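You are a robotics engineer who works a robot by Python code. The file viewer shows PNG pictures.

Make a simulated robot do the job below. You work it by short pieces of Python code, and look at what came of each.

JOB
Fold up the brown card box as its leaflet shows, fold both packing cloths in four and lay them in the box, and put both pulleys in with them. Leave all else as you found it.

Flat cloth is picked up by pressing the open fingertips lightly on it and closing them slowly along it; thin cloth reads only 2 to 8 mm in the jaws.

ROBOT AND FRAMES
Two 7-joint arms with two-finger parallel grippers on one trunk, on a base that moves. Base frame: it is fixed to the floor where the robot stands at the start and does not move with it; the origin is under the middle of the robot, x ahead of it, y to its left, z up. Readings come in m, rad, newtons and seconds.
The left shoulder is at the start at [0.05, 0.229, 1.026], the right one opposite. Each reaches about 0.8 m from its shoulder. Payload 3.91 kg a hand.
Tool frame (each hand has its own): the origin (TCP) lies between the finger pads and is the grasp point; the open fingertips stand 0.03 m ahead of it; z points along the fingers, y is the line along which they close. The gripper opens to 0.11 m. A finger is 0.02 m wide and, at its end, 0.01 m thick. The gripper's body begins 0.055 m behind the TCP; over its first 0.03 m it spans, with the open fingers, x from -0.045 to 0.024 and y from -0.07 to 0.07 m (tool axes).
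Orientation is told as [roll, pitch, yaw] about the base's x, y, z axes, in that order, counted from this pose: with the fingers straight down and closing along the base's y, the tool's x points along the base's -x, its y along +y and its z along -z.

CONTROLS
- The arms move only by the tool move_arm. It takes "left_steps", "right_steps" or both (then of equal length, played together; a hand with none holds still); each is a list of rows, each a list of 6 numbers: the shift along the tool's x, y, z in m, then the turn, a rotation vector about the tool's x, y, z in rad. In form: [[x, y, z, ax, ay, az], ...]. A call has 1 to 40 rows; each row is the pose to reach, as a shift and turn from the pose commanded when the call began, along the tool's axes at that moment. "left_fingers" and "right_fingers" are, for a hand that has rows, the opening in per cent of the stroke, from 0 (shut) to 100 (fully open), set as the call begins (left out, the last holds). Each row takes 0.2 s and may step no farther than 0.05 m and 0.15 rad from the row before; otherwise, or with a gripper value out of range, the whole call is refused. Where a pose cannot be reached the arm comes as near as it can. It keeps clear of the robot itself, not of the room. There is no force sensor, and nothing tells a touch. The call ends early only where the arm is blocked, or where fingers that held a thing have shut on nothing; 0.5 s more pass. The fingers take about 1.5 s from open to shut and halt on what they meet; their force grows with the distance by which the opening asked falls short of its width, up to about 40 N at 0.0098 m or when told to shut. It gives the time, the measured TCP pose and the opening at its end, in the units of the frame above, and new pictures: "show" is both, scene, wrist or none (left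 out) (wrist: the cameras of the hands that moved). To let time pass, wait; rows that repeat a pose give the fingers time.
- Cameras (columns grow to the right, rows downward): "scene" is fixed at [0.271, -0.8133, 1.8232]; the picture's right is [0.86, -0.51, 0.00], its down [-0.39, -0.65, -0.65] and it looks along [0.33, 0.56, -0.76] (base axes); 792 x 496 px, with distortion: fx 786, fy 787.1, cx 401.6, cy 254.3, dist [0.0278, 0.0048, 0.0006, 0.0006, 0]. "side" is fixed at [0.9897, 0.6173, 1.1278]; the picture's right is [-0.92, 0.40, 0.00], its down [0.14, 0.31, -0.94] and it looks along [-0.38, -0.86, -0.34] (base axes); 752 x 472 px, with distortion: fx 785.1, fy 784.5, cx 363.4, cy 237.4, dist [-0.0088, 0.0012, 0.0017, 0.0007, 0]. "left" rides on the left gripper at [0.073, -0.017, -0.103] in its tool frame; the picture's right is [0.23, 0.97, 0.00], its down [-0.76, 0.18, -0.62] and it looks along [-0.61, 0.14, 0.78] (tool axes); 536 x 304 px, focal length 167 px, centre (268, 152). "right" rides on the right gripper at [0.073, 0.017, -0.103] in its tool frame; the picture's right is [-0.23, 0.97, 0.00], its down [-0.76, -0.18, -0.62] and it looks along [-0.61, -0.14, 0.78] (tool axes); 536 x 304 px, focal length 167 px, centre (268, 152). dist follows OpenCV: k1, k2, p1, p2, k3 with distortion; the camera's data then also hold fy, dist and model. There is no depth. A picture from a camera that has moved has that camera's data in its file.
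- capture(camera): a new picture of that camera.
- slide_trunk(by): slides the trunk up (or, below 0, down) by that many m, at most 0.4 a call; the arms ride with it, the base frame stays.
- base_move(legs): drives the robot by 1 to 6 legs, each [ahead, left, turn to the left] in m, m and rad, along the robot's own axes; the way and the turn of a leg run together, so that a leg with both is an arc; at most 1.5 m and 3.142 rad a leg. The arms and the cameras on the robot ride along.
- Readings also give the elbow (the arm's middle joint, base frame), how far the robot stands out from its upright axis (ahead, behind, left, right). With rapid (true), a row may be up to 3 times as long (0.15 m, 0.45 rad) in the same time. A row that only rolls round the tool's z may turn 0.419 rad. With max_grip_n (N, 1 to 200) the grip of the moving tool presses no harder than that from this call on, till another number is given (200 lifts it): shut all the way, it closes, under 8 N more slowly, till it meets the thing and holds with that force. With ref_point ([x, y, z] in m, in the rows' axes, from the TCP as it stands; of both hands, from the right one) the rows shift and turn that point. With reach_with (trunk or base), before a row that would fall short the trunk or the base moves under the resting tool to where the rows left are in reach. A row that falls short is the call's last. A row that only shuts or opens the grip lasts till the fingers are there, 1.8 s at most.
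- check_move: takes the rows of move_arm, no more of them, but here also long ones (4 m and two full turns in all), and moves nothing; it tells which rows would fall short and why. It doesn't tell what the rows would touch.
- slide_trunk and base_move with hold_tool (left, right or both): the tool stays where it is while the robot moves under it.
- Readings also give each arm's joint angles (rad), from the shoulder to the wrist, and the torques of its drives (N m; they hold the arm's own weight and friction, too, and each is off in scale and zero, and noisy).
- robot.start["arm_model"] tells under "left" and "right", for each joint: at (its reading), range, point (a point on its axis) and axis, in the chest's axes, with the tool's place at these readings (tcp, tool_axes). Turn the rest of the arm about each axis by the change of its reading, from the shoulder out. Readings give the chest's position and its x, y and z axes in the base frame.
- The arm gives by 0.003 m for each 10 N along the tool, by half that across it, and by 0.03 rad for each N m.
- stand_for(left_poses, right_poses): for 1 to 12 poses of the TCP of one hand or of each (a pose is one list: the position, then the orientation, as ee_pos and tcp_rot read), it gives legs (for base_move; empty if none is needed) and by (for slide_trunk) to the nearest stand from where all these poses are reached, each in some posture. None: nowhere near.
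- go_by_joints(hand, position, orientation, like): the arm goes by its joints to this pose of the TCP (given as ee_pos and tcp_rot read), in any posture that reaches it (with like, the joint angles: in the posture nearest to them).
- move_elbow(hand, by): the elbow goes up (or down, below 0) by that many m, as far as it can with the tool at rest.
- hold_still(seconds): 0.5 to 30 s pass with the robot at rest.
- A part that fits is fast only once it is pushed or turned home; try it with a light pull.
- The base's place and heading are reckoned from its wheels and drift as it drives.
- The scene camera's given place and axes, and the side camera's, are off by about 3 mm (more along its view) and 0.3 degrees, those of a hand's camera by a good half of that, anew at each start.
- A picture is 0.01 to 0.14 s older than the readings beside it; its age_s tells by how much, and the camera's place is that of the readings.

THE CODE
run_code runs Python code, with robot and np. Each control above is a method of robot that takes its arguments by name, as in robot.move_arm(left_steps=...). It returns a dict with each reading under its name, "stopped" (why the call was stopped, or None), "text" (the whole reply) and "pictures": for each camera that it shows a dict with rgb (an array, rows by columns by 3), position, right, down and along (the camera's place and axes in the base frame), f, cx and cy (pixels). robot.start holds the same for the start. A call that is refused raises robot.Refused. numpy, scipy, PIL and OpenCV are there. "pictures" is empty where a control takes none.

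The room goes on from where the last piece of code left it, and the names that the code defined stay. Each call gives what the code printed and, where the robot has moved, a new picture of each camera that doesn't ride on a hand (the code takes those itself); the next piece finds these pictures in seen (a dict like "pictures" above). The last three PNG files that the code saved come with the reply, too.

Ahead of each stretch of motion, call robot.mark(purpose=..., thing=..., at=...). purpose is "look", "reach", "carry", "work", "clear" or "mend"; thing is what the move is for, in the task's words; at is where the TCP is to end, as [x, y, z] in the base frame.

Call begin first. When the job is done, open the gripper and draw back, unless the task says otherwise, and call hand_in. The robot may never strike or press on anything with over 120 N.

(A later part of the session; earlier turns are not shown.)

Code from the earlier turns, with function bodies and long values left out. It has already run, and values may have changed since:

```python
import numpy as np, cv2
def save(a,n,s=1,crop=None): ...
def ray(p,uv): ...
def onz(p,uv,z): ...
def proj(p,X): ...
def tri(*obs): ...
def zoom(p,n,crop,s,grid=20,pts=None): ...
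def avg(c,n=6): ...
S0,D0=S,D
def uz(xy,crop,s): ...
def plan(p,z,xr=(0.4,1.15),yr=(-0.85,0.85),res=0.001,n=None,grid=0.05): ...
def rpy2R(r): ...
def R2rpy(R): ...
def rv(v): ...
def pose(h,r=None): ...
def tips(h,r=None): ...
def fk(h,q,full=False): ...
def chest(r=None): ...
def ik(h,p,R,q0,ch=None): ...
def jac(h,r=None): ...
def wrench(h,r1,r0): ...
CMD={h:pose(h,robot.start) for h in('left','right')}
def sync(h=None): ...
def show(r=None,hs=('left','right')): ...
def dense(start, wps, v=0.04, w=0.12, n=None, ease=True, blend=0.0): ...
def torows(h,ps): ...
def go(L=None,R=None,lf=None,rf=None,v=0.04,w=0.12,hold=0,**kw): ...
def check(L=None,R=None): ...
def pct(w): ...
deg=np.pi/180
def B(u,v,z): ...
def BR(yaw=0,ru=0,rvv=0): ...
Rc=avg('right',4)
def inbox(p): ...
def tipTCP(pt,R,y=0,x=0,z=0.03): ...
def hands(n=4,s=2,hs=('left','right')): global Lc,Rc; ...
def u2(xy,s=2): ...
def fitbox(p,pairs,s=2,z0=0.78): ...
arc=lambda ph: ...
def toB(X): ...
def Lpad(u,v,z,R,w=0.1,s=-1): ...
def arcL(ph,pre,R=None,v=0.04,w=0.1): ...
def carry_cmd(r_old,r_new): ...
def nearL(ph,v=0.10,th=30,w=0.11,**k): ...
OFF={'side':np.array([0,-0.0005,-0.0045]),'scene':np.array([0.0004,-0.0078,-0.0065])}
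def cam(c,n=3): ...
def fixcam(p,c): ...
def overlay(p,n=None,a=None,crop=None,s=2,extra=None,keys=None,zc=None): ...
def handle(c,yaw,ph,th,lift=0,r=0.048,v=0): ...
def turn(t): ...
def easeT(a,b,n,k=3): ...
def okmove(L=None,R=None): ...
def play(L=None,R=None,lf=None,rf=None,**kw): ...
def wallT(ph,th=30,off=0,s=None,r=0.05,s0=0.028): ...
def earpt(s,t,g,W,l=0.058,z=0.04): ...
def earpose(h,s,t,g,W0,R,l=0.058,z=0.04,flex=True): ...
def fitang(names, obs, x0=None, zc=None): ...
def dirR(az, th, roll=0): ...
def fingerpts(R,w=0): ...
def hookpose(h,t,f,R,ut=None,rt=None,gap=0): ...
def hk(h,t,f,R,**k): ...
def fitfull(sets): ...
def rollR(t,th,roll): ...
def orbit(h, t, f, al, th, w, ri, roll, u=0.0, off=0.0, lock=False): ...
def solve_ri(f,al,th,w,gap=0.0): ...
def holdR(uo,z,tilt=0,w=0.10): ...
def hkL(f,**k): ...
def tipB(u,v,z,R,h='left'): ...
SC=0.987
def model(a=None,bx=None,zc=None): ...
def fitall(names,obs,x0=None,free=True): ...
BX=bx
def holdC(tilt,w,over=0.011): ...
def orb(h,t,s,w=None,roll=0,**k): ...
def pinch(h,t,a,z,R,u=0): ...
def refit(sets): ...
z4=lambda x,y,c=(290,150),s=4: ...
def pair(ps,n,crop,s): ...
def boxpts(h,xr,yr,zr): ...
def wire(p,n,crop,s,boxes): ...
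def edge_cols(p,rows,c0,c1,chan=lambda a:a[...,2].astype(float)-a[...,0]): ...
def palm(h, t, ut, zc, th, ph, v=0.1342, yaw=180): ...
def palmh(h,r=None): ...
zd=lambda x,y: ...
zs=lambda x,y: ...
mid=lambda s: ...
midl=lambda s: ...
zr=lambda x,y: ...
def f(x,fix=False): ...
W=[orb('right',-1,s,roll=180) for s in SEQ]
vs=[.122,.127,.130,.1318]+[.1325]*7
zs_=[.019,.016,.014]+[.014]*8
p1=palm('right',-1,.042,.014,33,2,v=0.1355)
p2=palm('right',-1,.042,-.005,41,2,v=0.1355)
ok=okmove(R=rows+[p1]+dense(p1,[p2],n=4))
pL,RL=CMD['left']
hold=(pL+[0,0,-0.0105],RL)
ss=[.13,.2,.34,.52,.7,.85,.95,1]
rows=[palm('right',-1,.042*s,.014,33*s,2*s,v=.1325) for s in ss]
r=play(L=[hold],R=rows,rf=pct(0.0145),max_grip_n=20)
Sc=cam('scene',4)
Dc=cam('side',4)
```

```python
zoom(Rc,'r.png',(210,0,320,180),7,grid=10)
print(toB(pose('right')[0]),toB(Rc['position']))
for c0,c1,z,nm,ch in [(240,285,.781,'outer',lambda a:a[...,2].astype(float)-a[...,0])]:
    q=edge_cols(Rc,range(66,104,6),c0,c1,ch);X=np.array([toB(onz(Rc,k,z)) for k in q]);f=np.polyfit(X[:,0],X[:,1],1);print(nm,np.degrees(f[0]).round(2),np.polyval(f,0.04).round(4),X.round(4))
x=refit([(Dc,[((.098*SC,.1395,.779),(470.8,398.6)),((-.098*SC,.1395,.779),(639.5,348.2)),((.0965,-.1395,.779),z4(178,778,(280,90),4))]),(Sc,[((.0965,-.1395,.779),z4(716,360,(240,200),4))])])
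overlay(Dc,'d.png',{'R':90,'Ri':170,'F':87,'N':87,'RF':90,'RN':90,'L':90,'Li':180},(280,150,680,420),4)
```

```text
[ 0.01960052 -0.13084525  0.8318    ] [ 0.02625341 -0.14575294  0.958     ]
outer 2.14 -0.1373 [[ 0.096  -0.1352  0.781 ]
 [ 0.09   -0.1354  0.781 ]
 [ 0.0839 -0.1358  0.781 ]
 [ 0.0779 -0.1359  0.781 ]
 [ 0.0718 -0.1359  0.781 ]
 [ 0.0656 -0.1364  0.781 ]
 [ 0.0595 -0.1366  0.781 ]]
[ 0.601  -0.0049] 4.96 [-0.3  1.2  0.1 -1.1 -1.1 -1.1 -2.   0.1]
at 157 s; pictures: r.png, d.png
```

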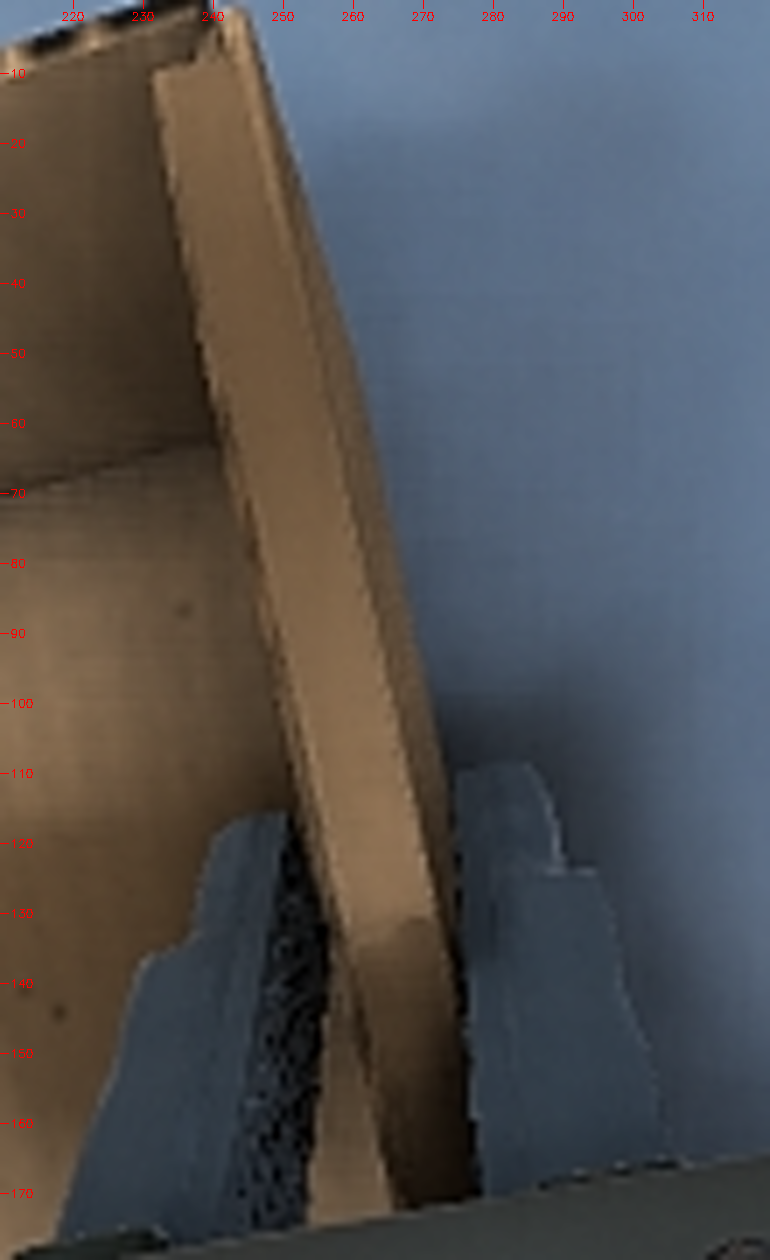

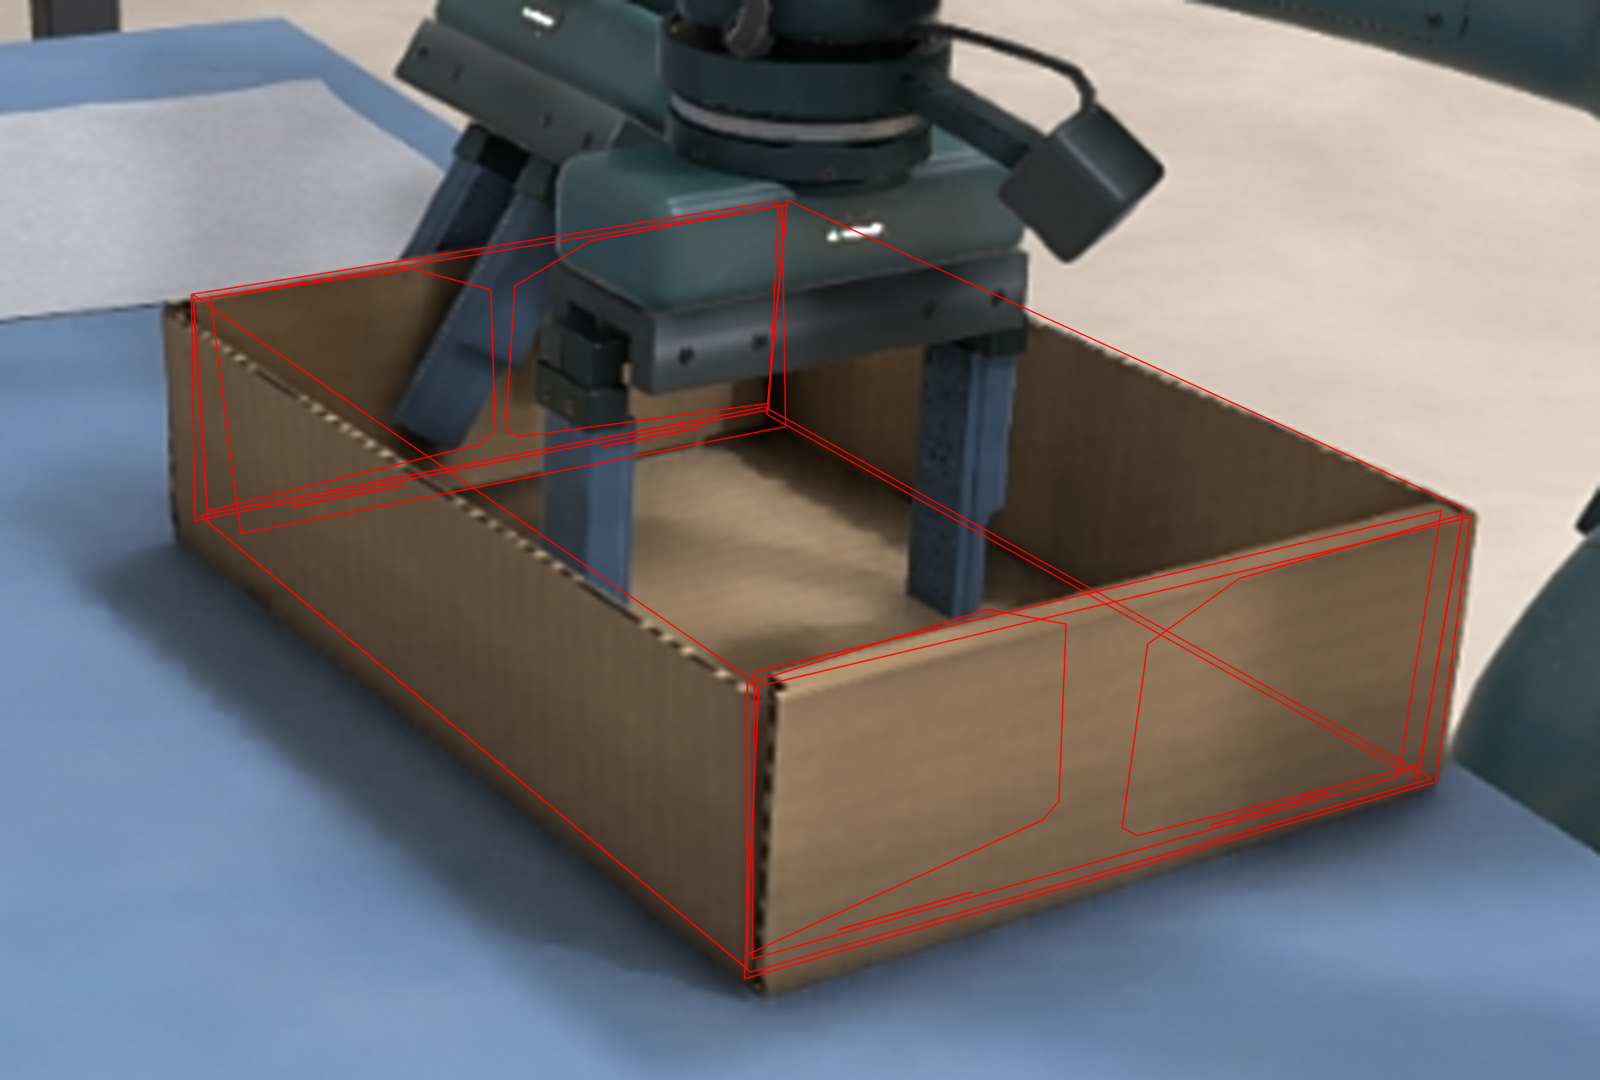

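```python
Pw=B(.04,-.1378,0);BX['c'][:2]=x[:2];BX['yaw']=5.2*deg;dv_=toB(Pw)[1]+.1395;print(dv_)
BX['c']=BX['c']+rv([0,0,BX['yaw']])@np.array([0,dv_,0])
p,R=pose('right');tp=toB(p+R@[0,0,.03]);print(tp,BX)
ut=tp[0]+0.001
p1=palm('right',-1,ut,.0175,33,2,v=0.1345)
D1,R1,S1=Dc,Rc,Sc
robot.mark(purpose='work',thing='brown card box: right inner wall',at=p1[0].tolist())
r=play(R=[p1,p1,p1],rf=pct(0.0065),max_grip_n=26);print(palmh('right'));r3=r
hands(hs=('right',));pair([R1,Rc],'r.png',(210,0,320,180),5)
Sc=cam('scene',4);Dc=cam('side',4);pair([D1,Dc],'d.png',(310,200,490,300),5)
```

```text
-0.001816641130537977
[ 0.02701106 -0.13261735  0.80643586] {'c': array([ 0.60118559, -0.00666767,  0.        ]), 'yaw': 0.09075712110370514}
t 157.7 stopped None
  right [ 0.6243 -0.1398  0.8317] err mm [-0.6 -1.1  1.1] rot err [0.021 0.004 0.007] w 0.0118 
     q [1.168, 0.642, -1.475, 1.801, -2.445, 1.255, 1.164] tq [12.62, -1.36, 3.0, 3.17, -0.27, 0.22, -0.24] elb [0.387, -0.4141, 1.0191]
(0.8543, 0.8654, 0.8011)
at 158 s; pictures: scene, side, r.png, d.png
```

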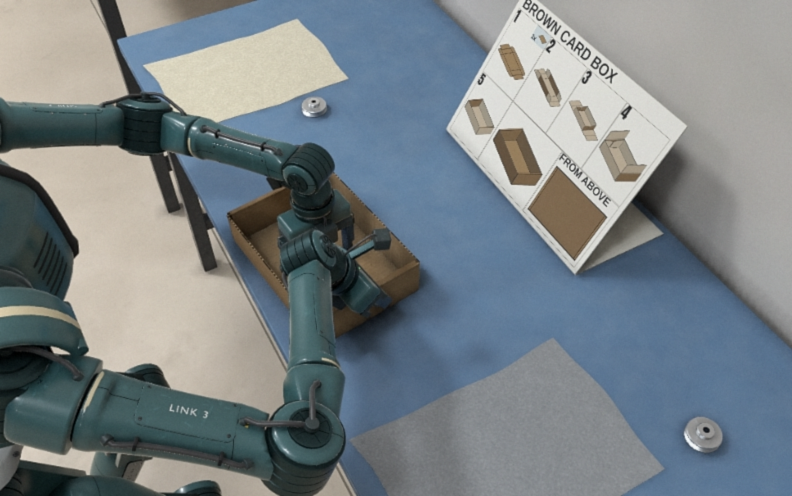

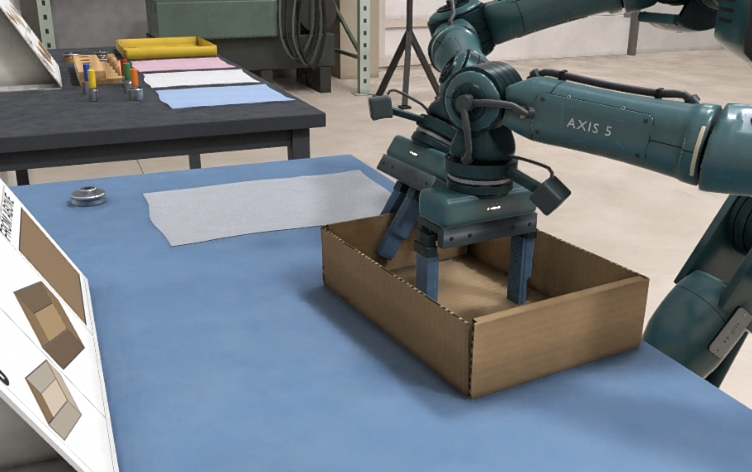

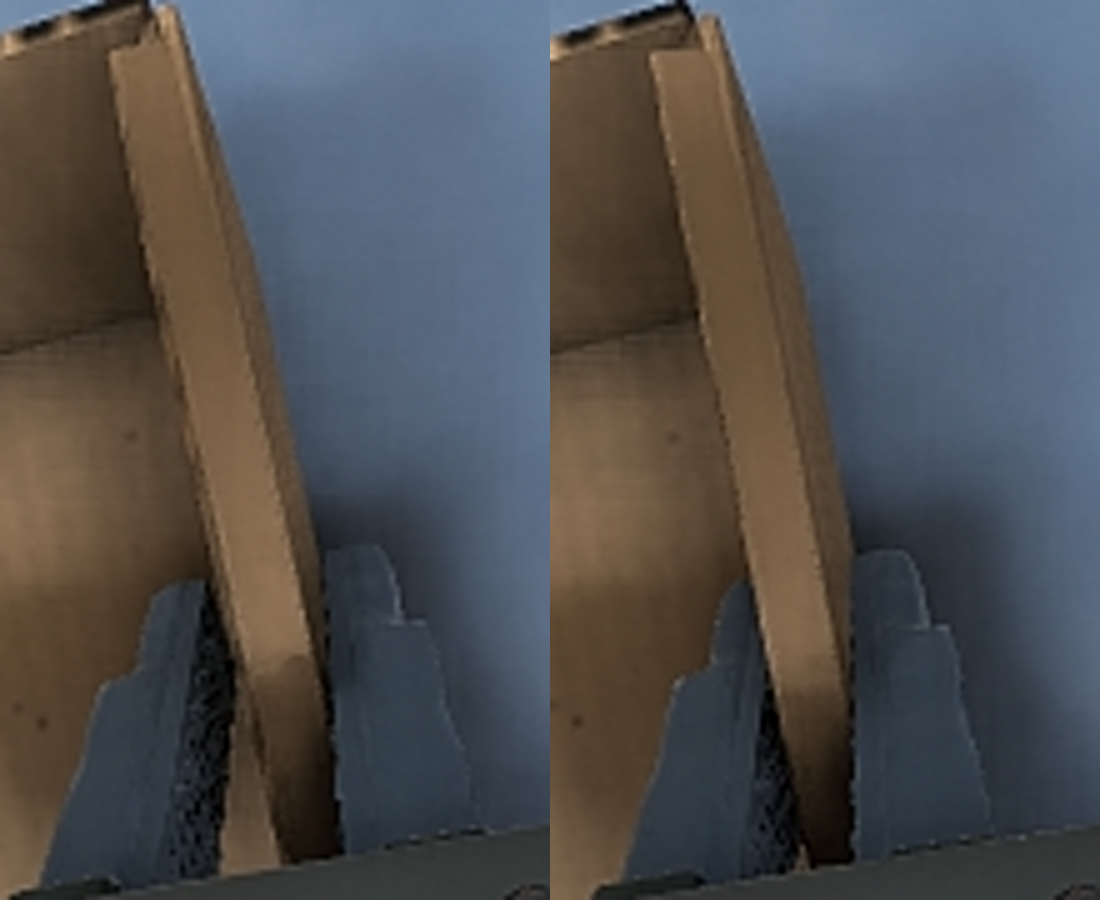

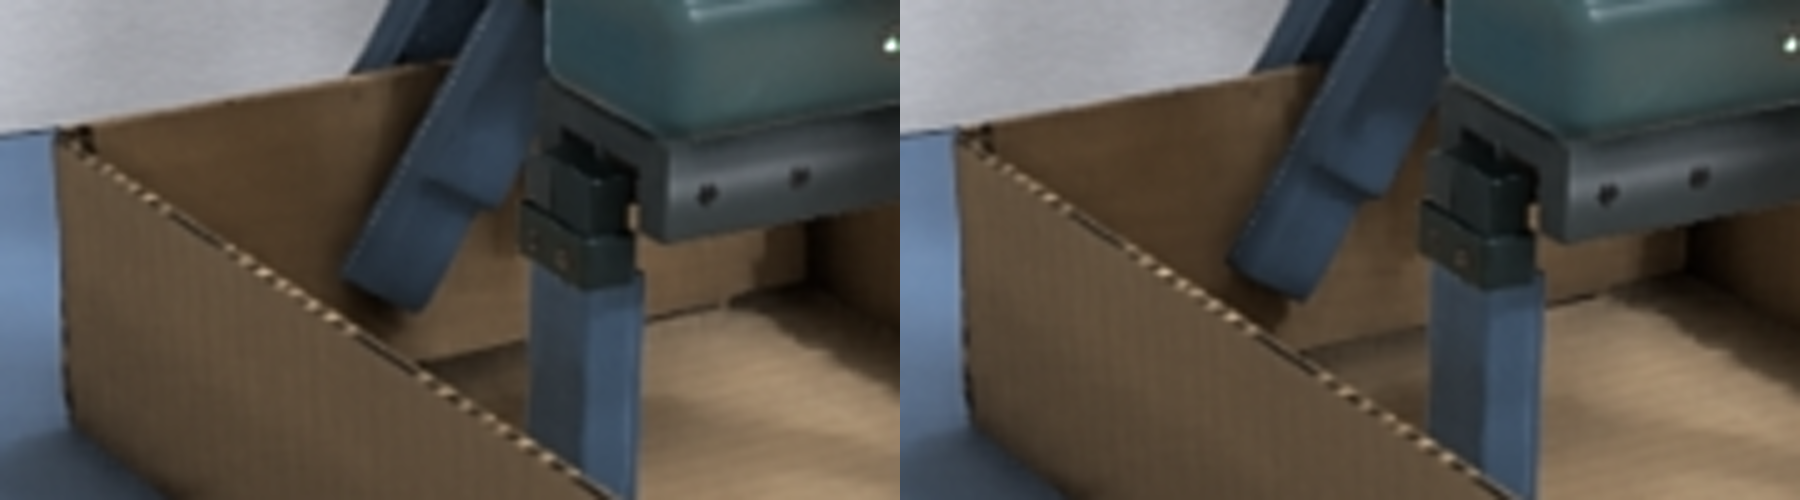

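```python
p1=palm('right',-1,ut,.0175,33,2.5,v=0.1352)
R2,D2=Rc,Dc
robot.mark(purpose='work',thing='brown card box: right inner wall',at=p1[0].tolist())
r=play(R=[p1,p1],rf=pct(0.002),max_grip_n=31);print(palmh('right'));r3=r
hands(hs=('right',));pair([R2,Rc],'r.png',(210,0,320,180),5)
Sc=cam('scene',4);Dc=cam('side',4);pair([D2,Dc],'d.png',(310,200,490,300),5)
```

```text
t 158.8 stopped None
  right [ 0.6244 -0.1409  0.8318] err mm [-0.6 -1.7  1.2] rot err [0.024 0.004 0.008] w 0.0089 
     q [1.168, 0.644, -1.477, 1.803, -2.447, 1.257, 1.162] tq [12.5, -1.55, 3.38, 2.73, -0.36, -0.2, -0.2] elb [0.387, -0.4149, 1.019]
(0.8544, 0.8655, 0.8012)
at 159 s; pictures: scene, side, r.png, d.png
```

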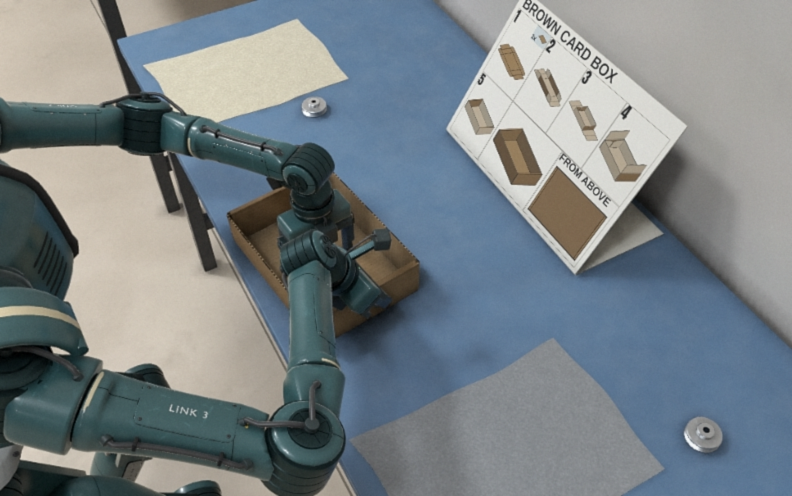

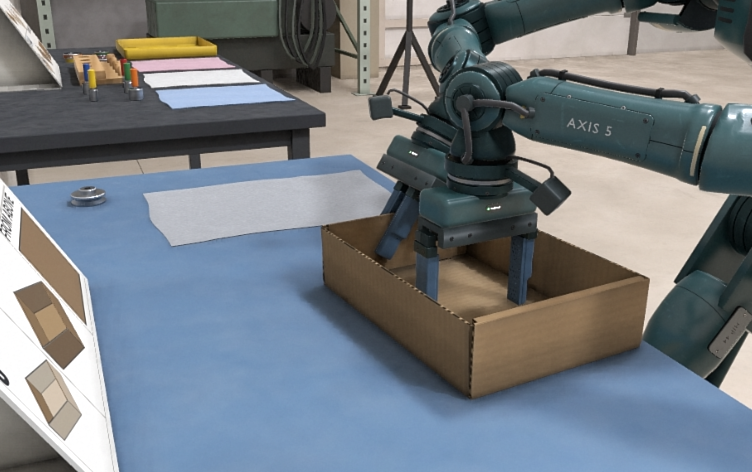

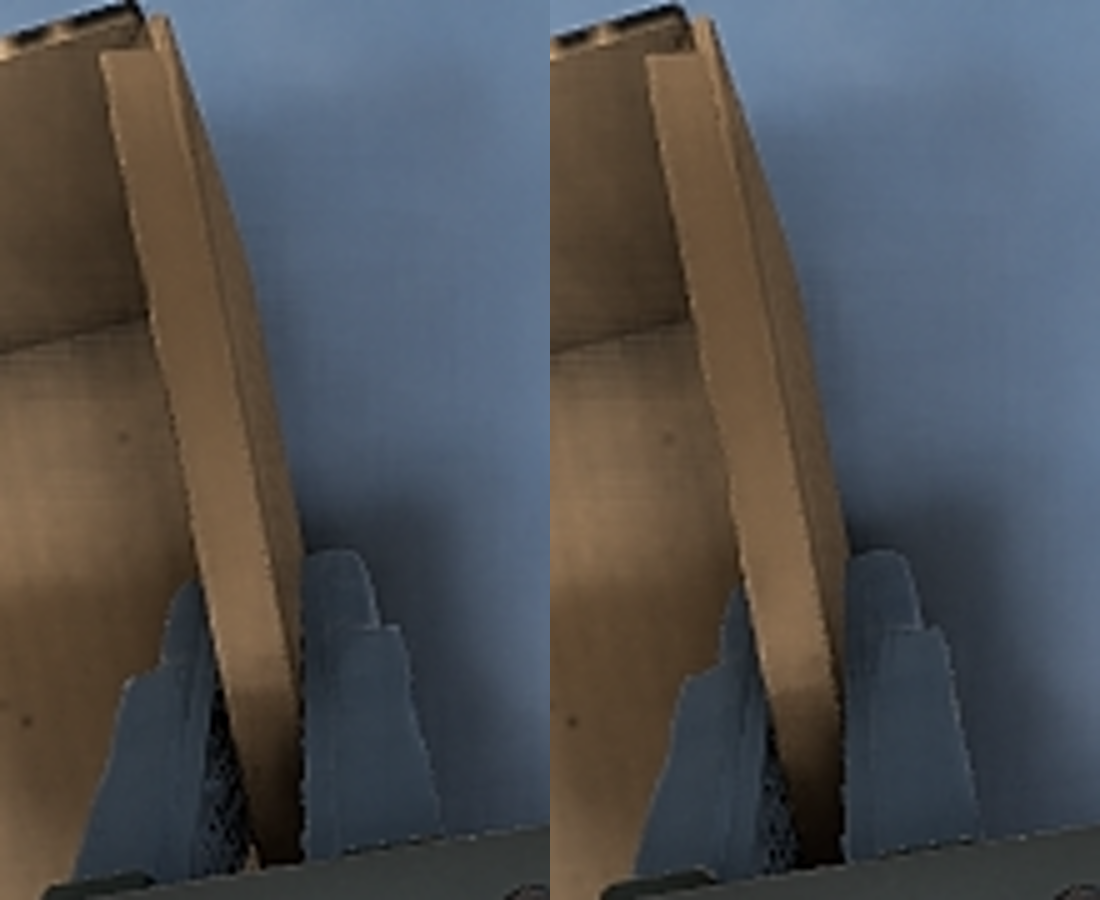

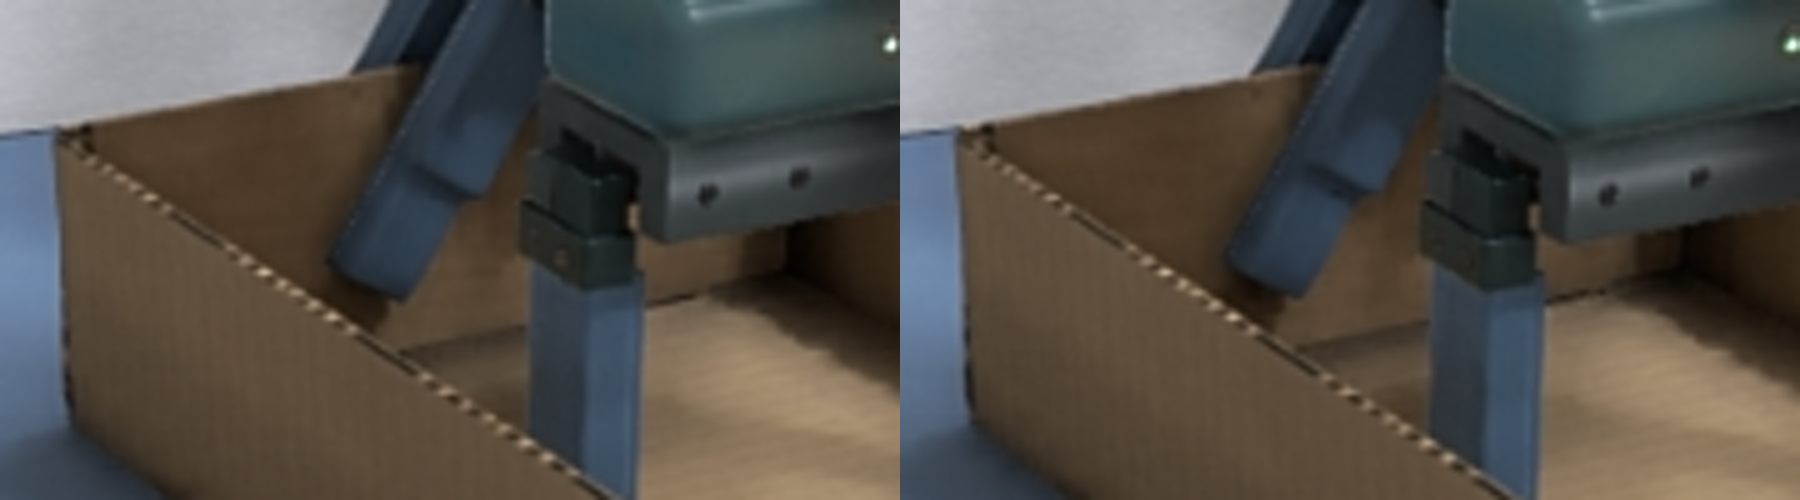

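```python
pa=palm('right',-1,ut,.010,37,2.5,v=0.1358);p2=palm('right',-1,ut,-.002,42,2.5,v=0.1358)
R2,D2,S2=Rc,Dc,Sc
robot.mark(purpose='work',thing='brown card box: right inner wall',at=p2[0].tolist())
r=play(R=dense(CMD['right'],[pa],n=3,ease=False)+dense(pa,[p2],n=4,ease=False),rf=pct(0.0065),max_grip_n=20);print(palmh('right'),wrench('right',r,r3))
hands(hs=('right',));pair([R2,Rc],'r.png',(210,0,320,180),5)
Sc=cam('scene',4);Dc=cam('side',6);pair([D2,Dc],'d.png',(310,200,490,300),5);pair([S2,Sc],'s.png',(370,240,430,300),10)
```

```text
t 160.4 stopped None
  right [ 0.6247 -0.1406  0.8299] err mm [ 3.4 -0.4 20.4] rot err [-0.001  0.068  0.004] w 0.0104 
     q [1.138, 0.653, -1.492, 1.833, -2.583, 1.239, 1.218] tq [-3.51, -1.7, -4.44, 1.3, 0.55, -0.95, -0.35] elb [0.3819, -0.4171, 1.012]
(0.8461, 0.8589, 0.8002) (array([  0.1,   3.8, -28.2]), array([-16.01,  -0.15,  -7.82,  -1.43,   0.91,  -0.75,  -0.15]))
at 161 s; pictures: scene, side, r.png, d.png, s.png
```

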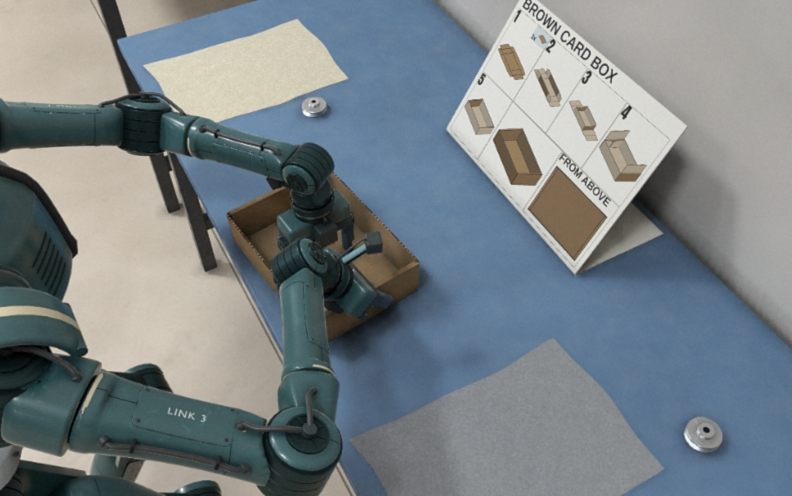

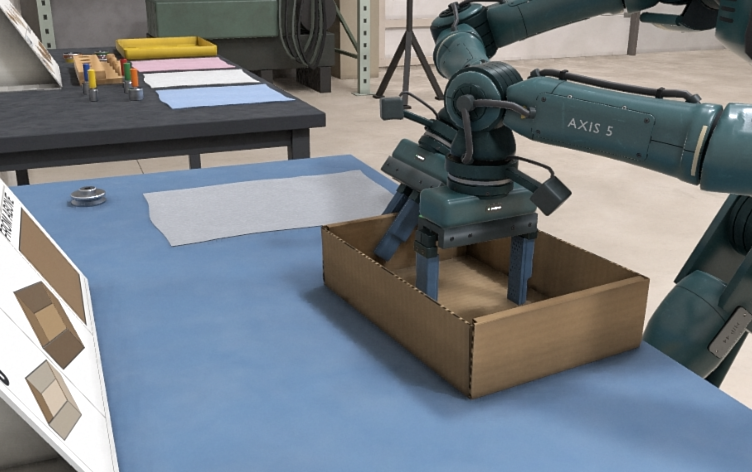

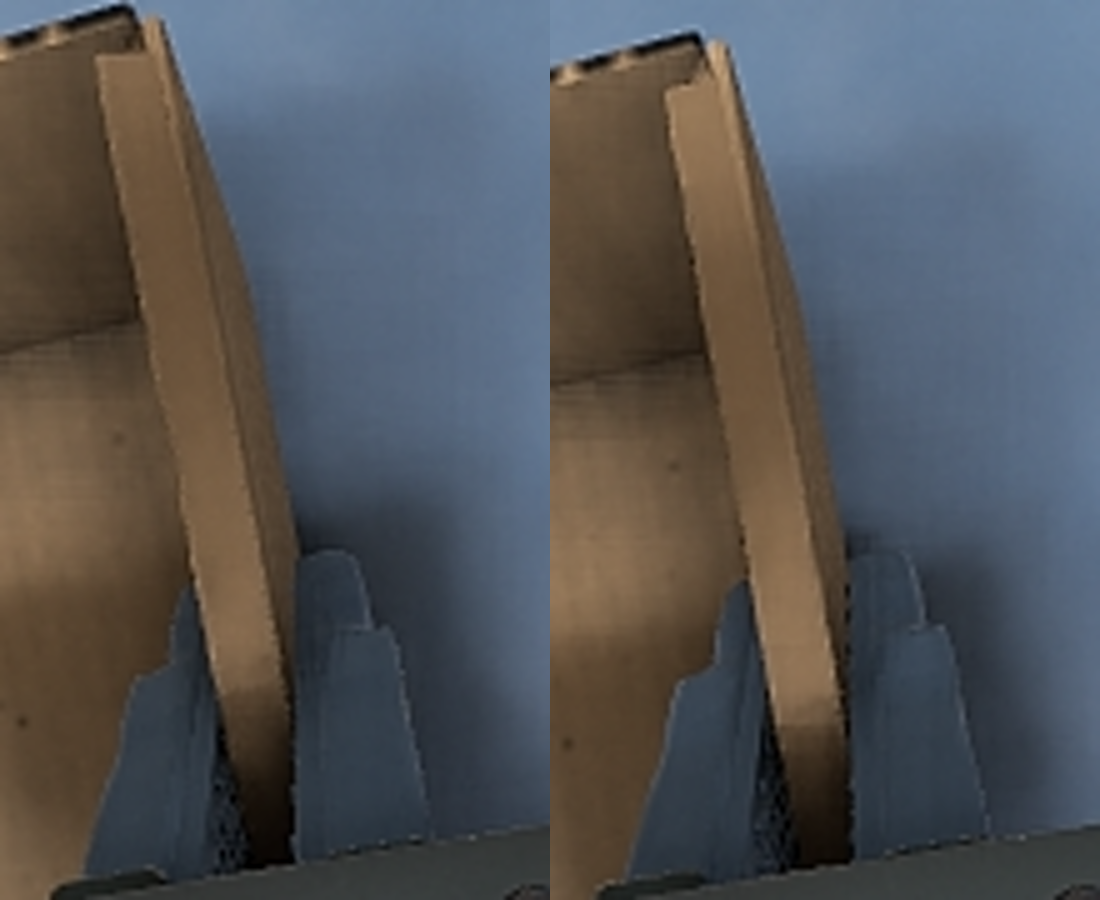

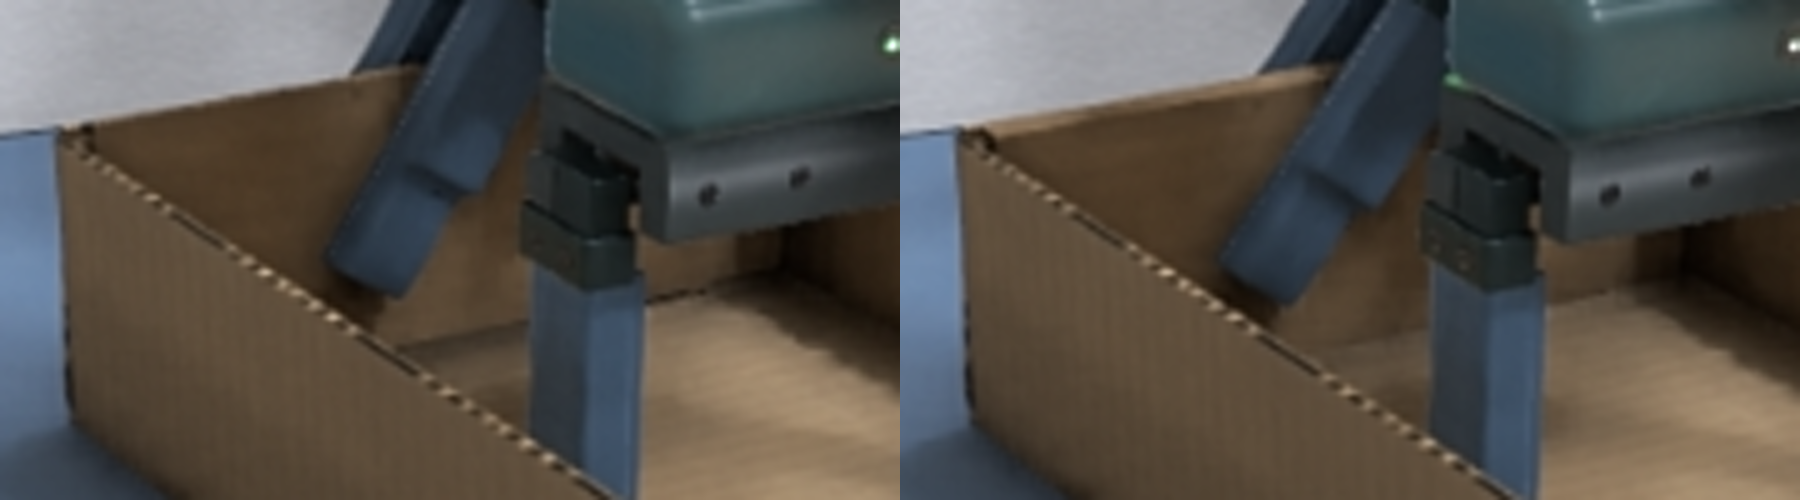

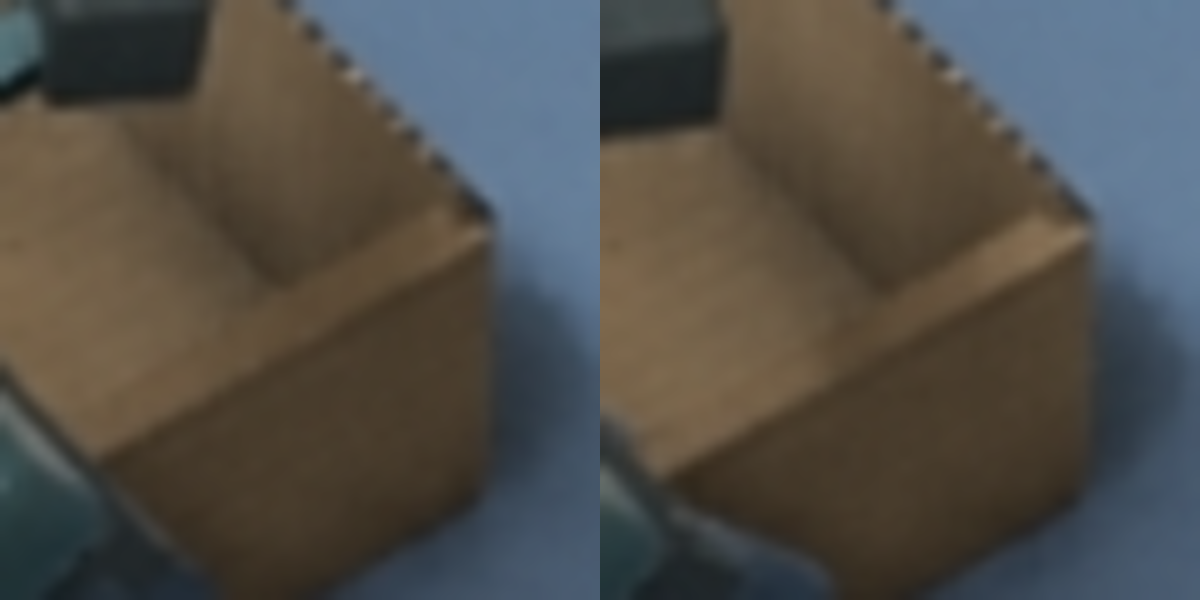

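```python
R2,D2,S2=Rc,Dc,Sc
pb=palm('right',-1,ut+0.002,.018,37,1,v=0.1345);pc=palm('right',-1,ut-0.003,.034,34,0,v=0.1345)
robot.mark(purpose='clear',thing='brown card box: right inner wall',at=pc[0].tolist())
r=play(R=dense(CMD['right'],[pb],n=2,ease=False)+dense(pb,[pc],n=2,ease=False),rf=pct(0.045))
hands(hs=('right',));pair([R2,Rc],'r.png',(210,0,320,180),5)
Sc=cam('scene',4);Dc=cam('side',6);pair([D2,Dc],'d.png',(310,200,490,300),5)
for q in [(172,210),(208,268)]: print(onz(Sc,q,0.0).round(3))
zoom(S0,'s.png',(60,0,400,300),4)
```

```text
t 162.4 stopped None
  right [ 0.6204 -0.1388  0.846 ] err mm [-1.2  1.1 -1. ] rot err [-0.003  0.     0.   ] w 0.0455 
     q [1.19, 0.66, -1.473, 1.848, -2.443, 1.272, 1.194] tq [13.35, -0.05, 4.02, 1.87, -0.47, -0.23, 0.01] elb [0.3859, -0.4189, 1.0239]
[0.536 1.047 0.   ]
[0.545 0.764 0.   ]
at 162 s; pictures: scene, side, r.png, d.png, s.png
```

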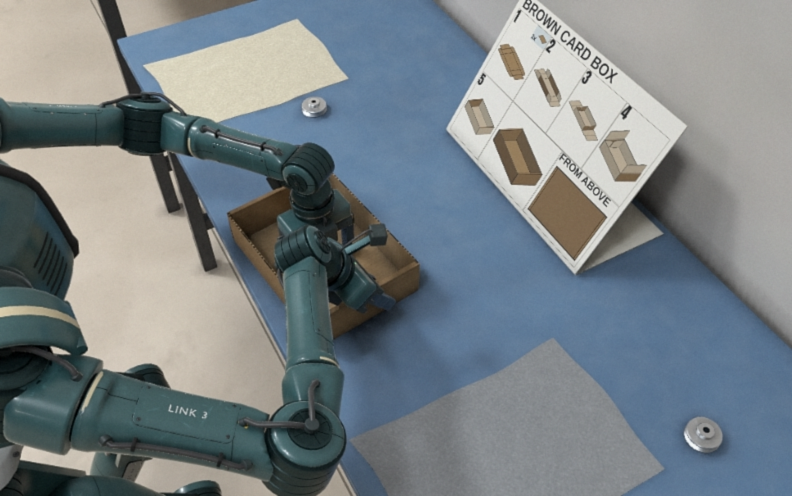

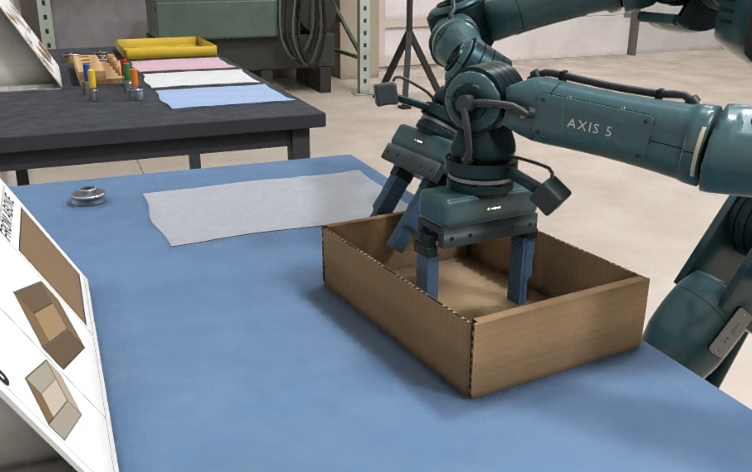

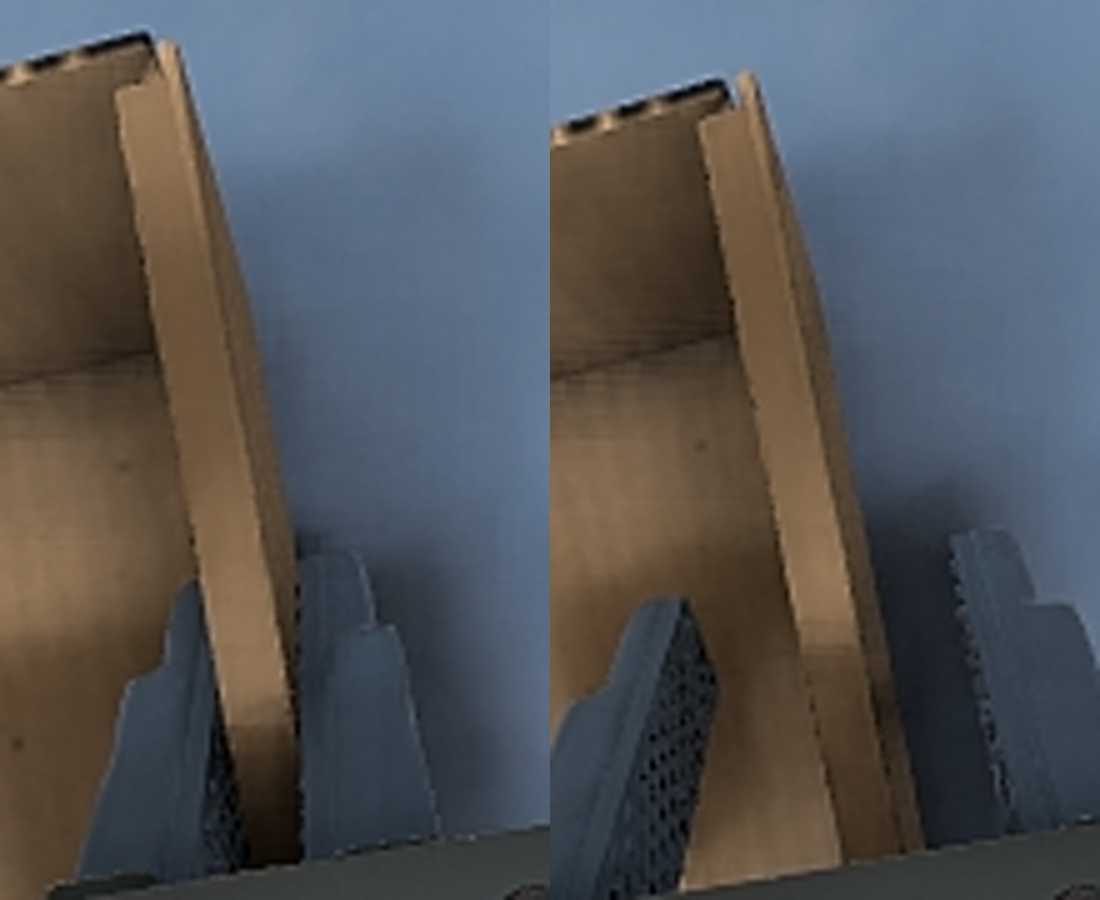

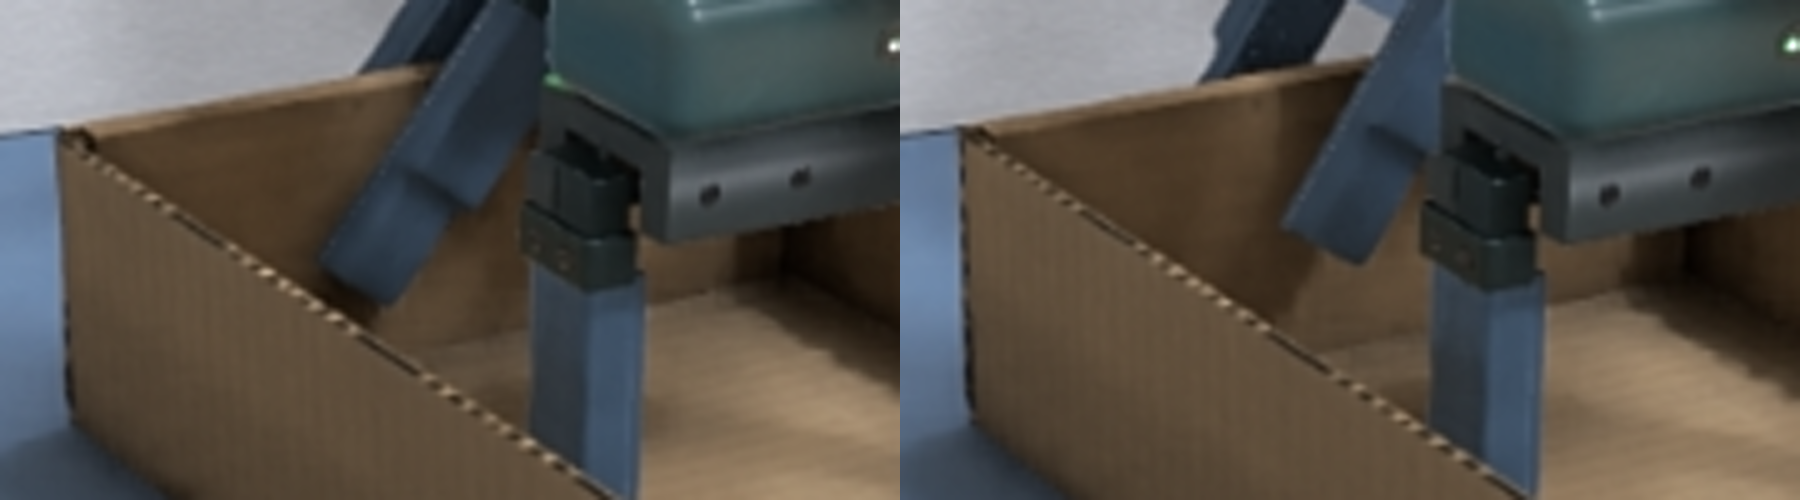

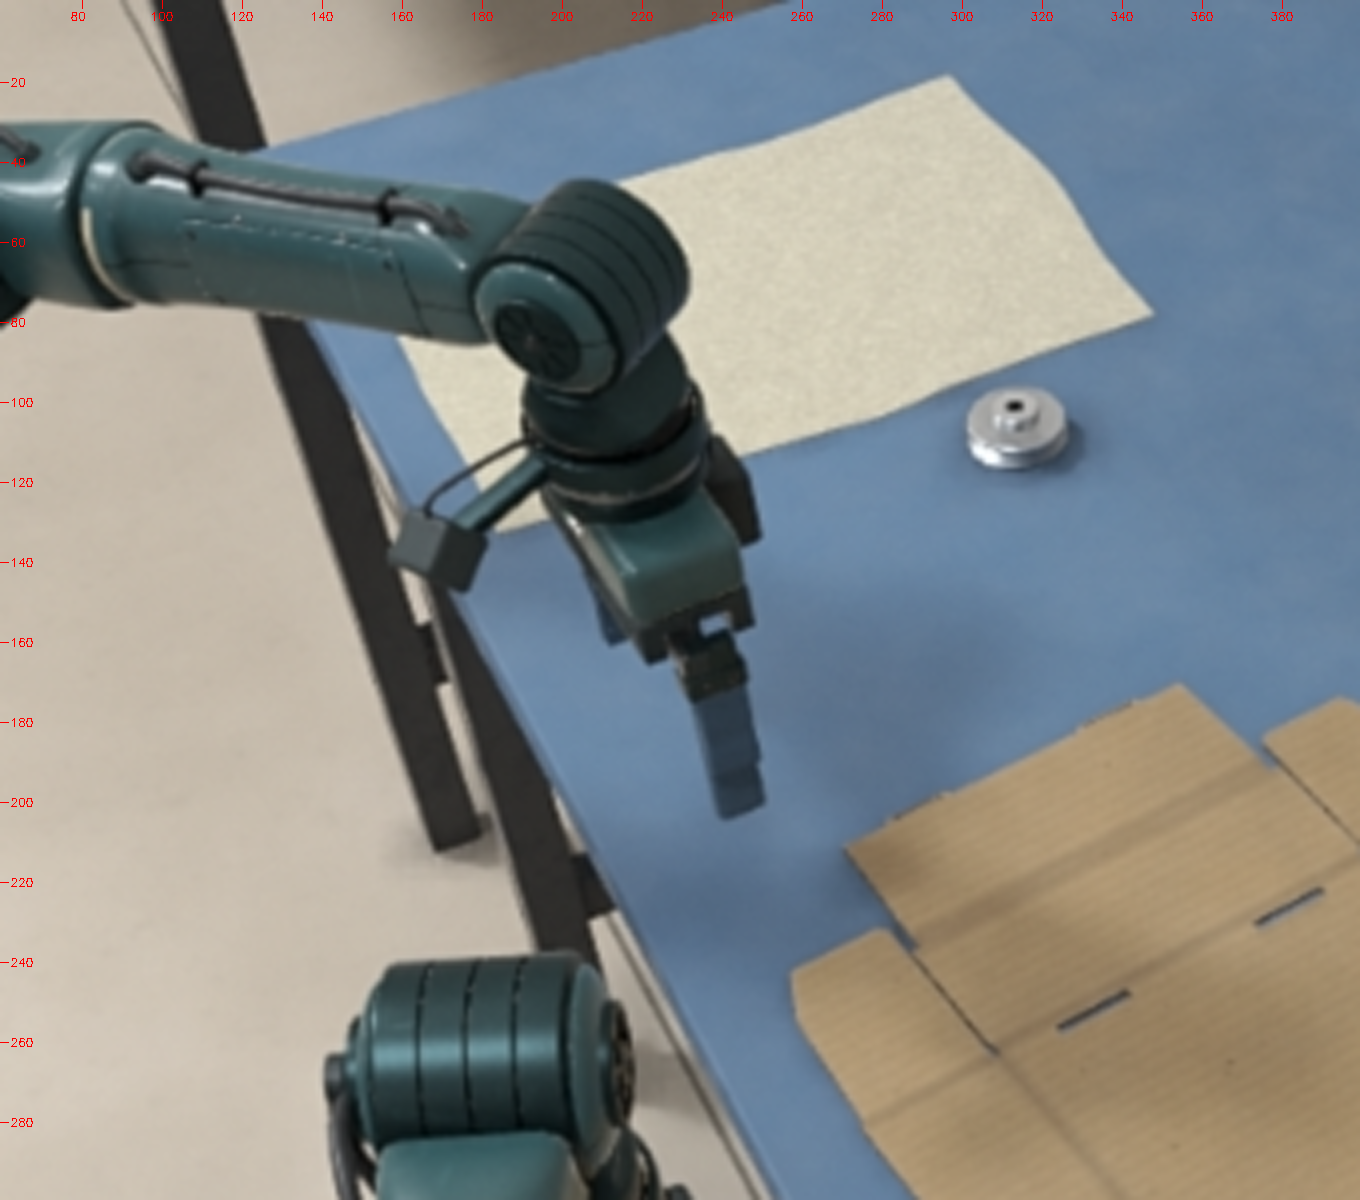

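```python
print(OFF)
plan(Sc,0.781,(0.44,1.0),(0.28,0.80),0.0005,'p1.png');plan(Sc,0.781,(0.42,1.0),(-0.70,-0.25),0.0005,'p2.png')
for n,qs in (('cream',[(143.5,65),(297,18.5),(348,78),(183.5,132.5)]),('grey',[(349.5,440),(552.5,337.5),(664,469)])):
    X=np.array([onz(Sc,q,.781) for q in qs]);print(n,X.round(4),np.linalg.norm(np.diff(X,axis=0),axis=1).round(3))
```

```text
{'side': array([ 0.002 ,  0.0055, -0.0045]), 'scene': array([ 0.0024, -0.0018, -0.0065])}
cream [[0.5232 0.6912 0.781 ]
 [0.8868 0.6817 0.781 ]
 [0.8822 0.4249 0.781 ]
 [0.5177 0.4376 0.781 ]] [0.364 0.257 0.365]
grey [[ 0.4823 -0.3202  0.781 ]
 [ 0.8431 -0.3292  0.781 ]
 [ 0.8392 -0.5839  0.781 ]] [0.361 0.255]
at 162 s; pictures: p1.png, p2.png
```

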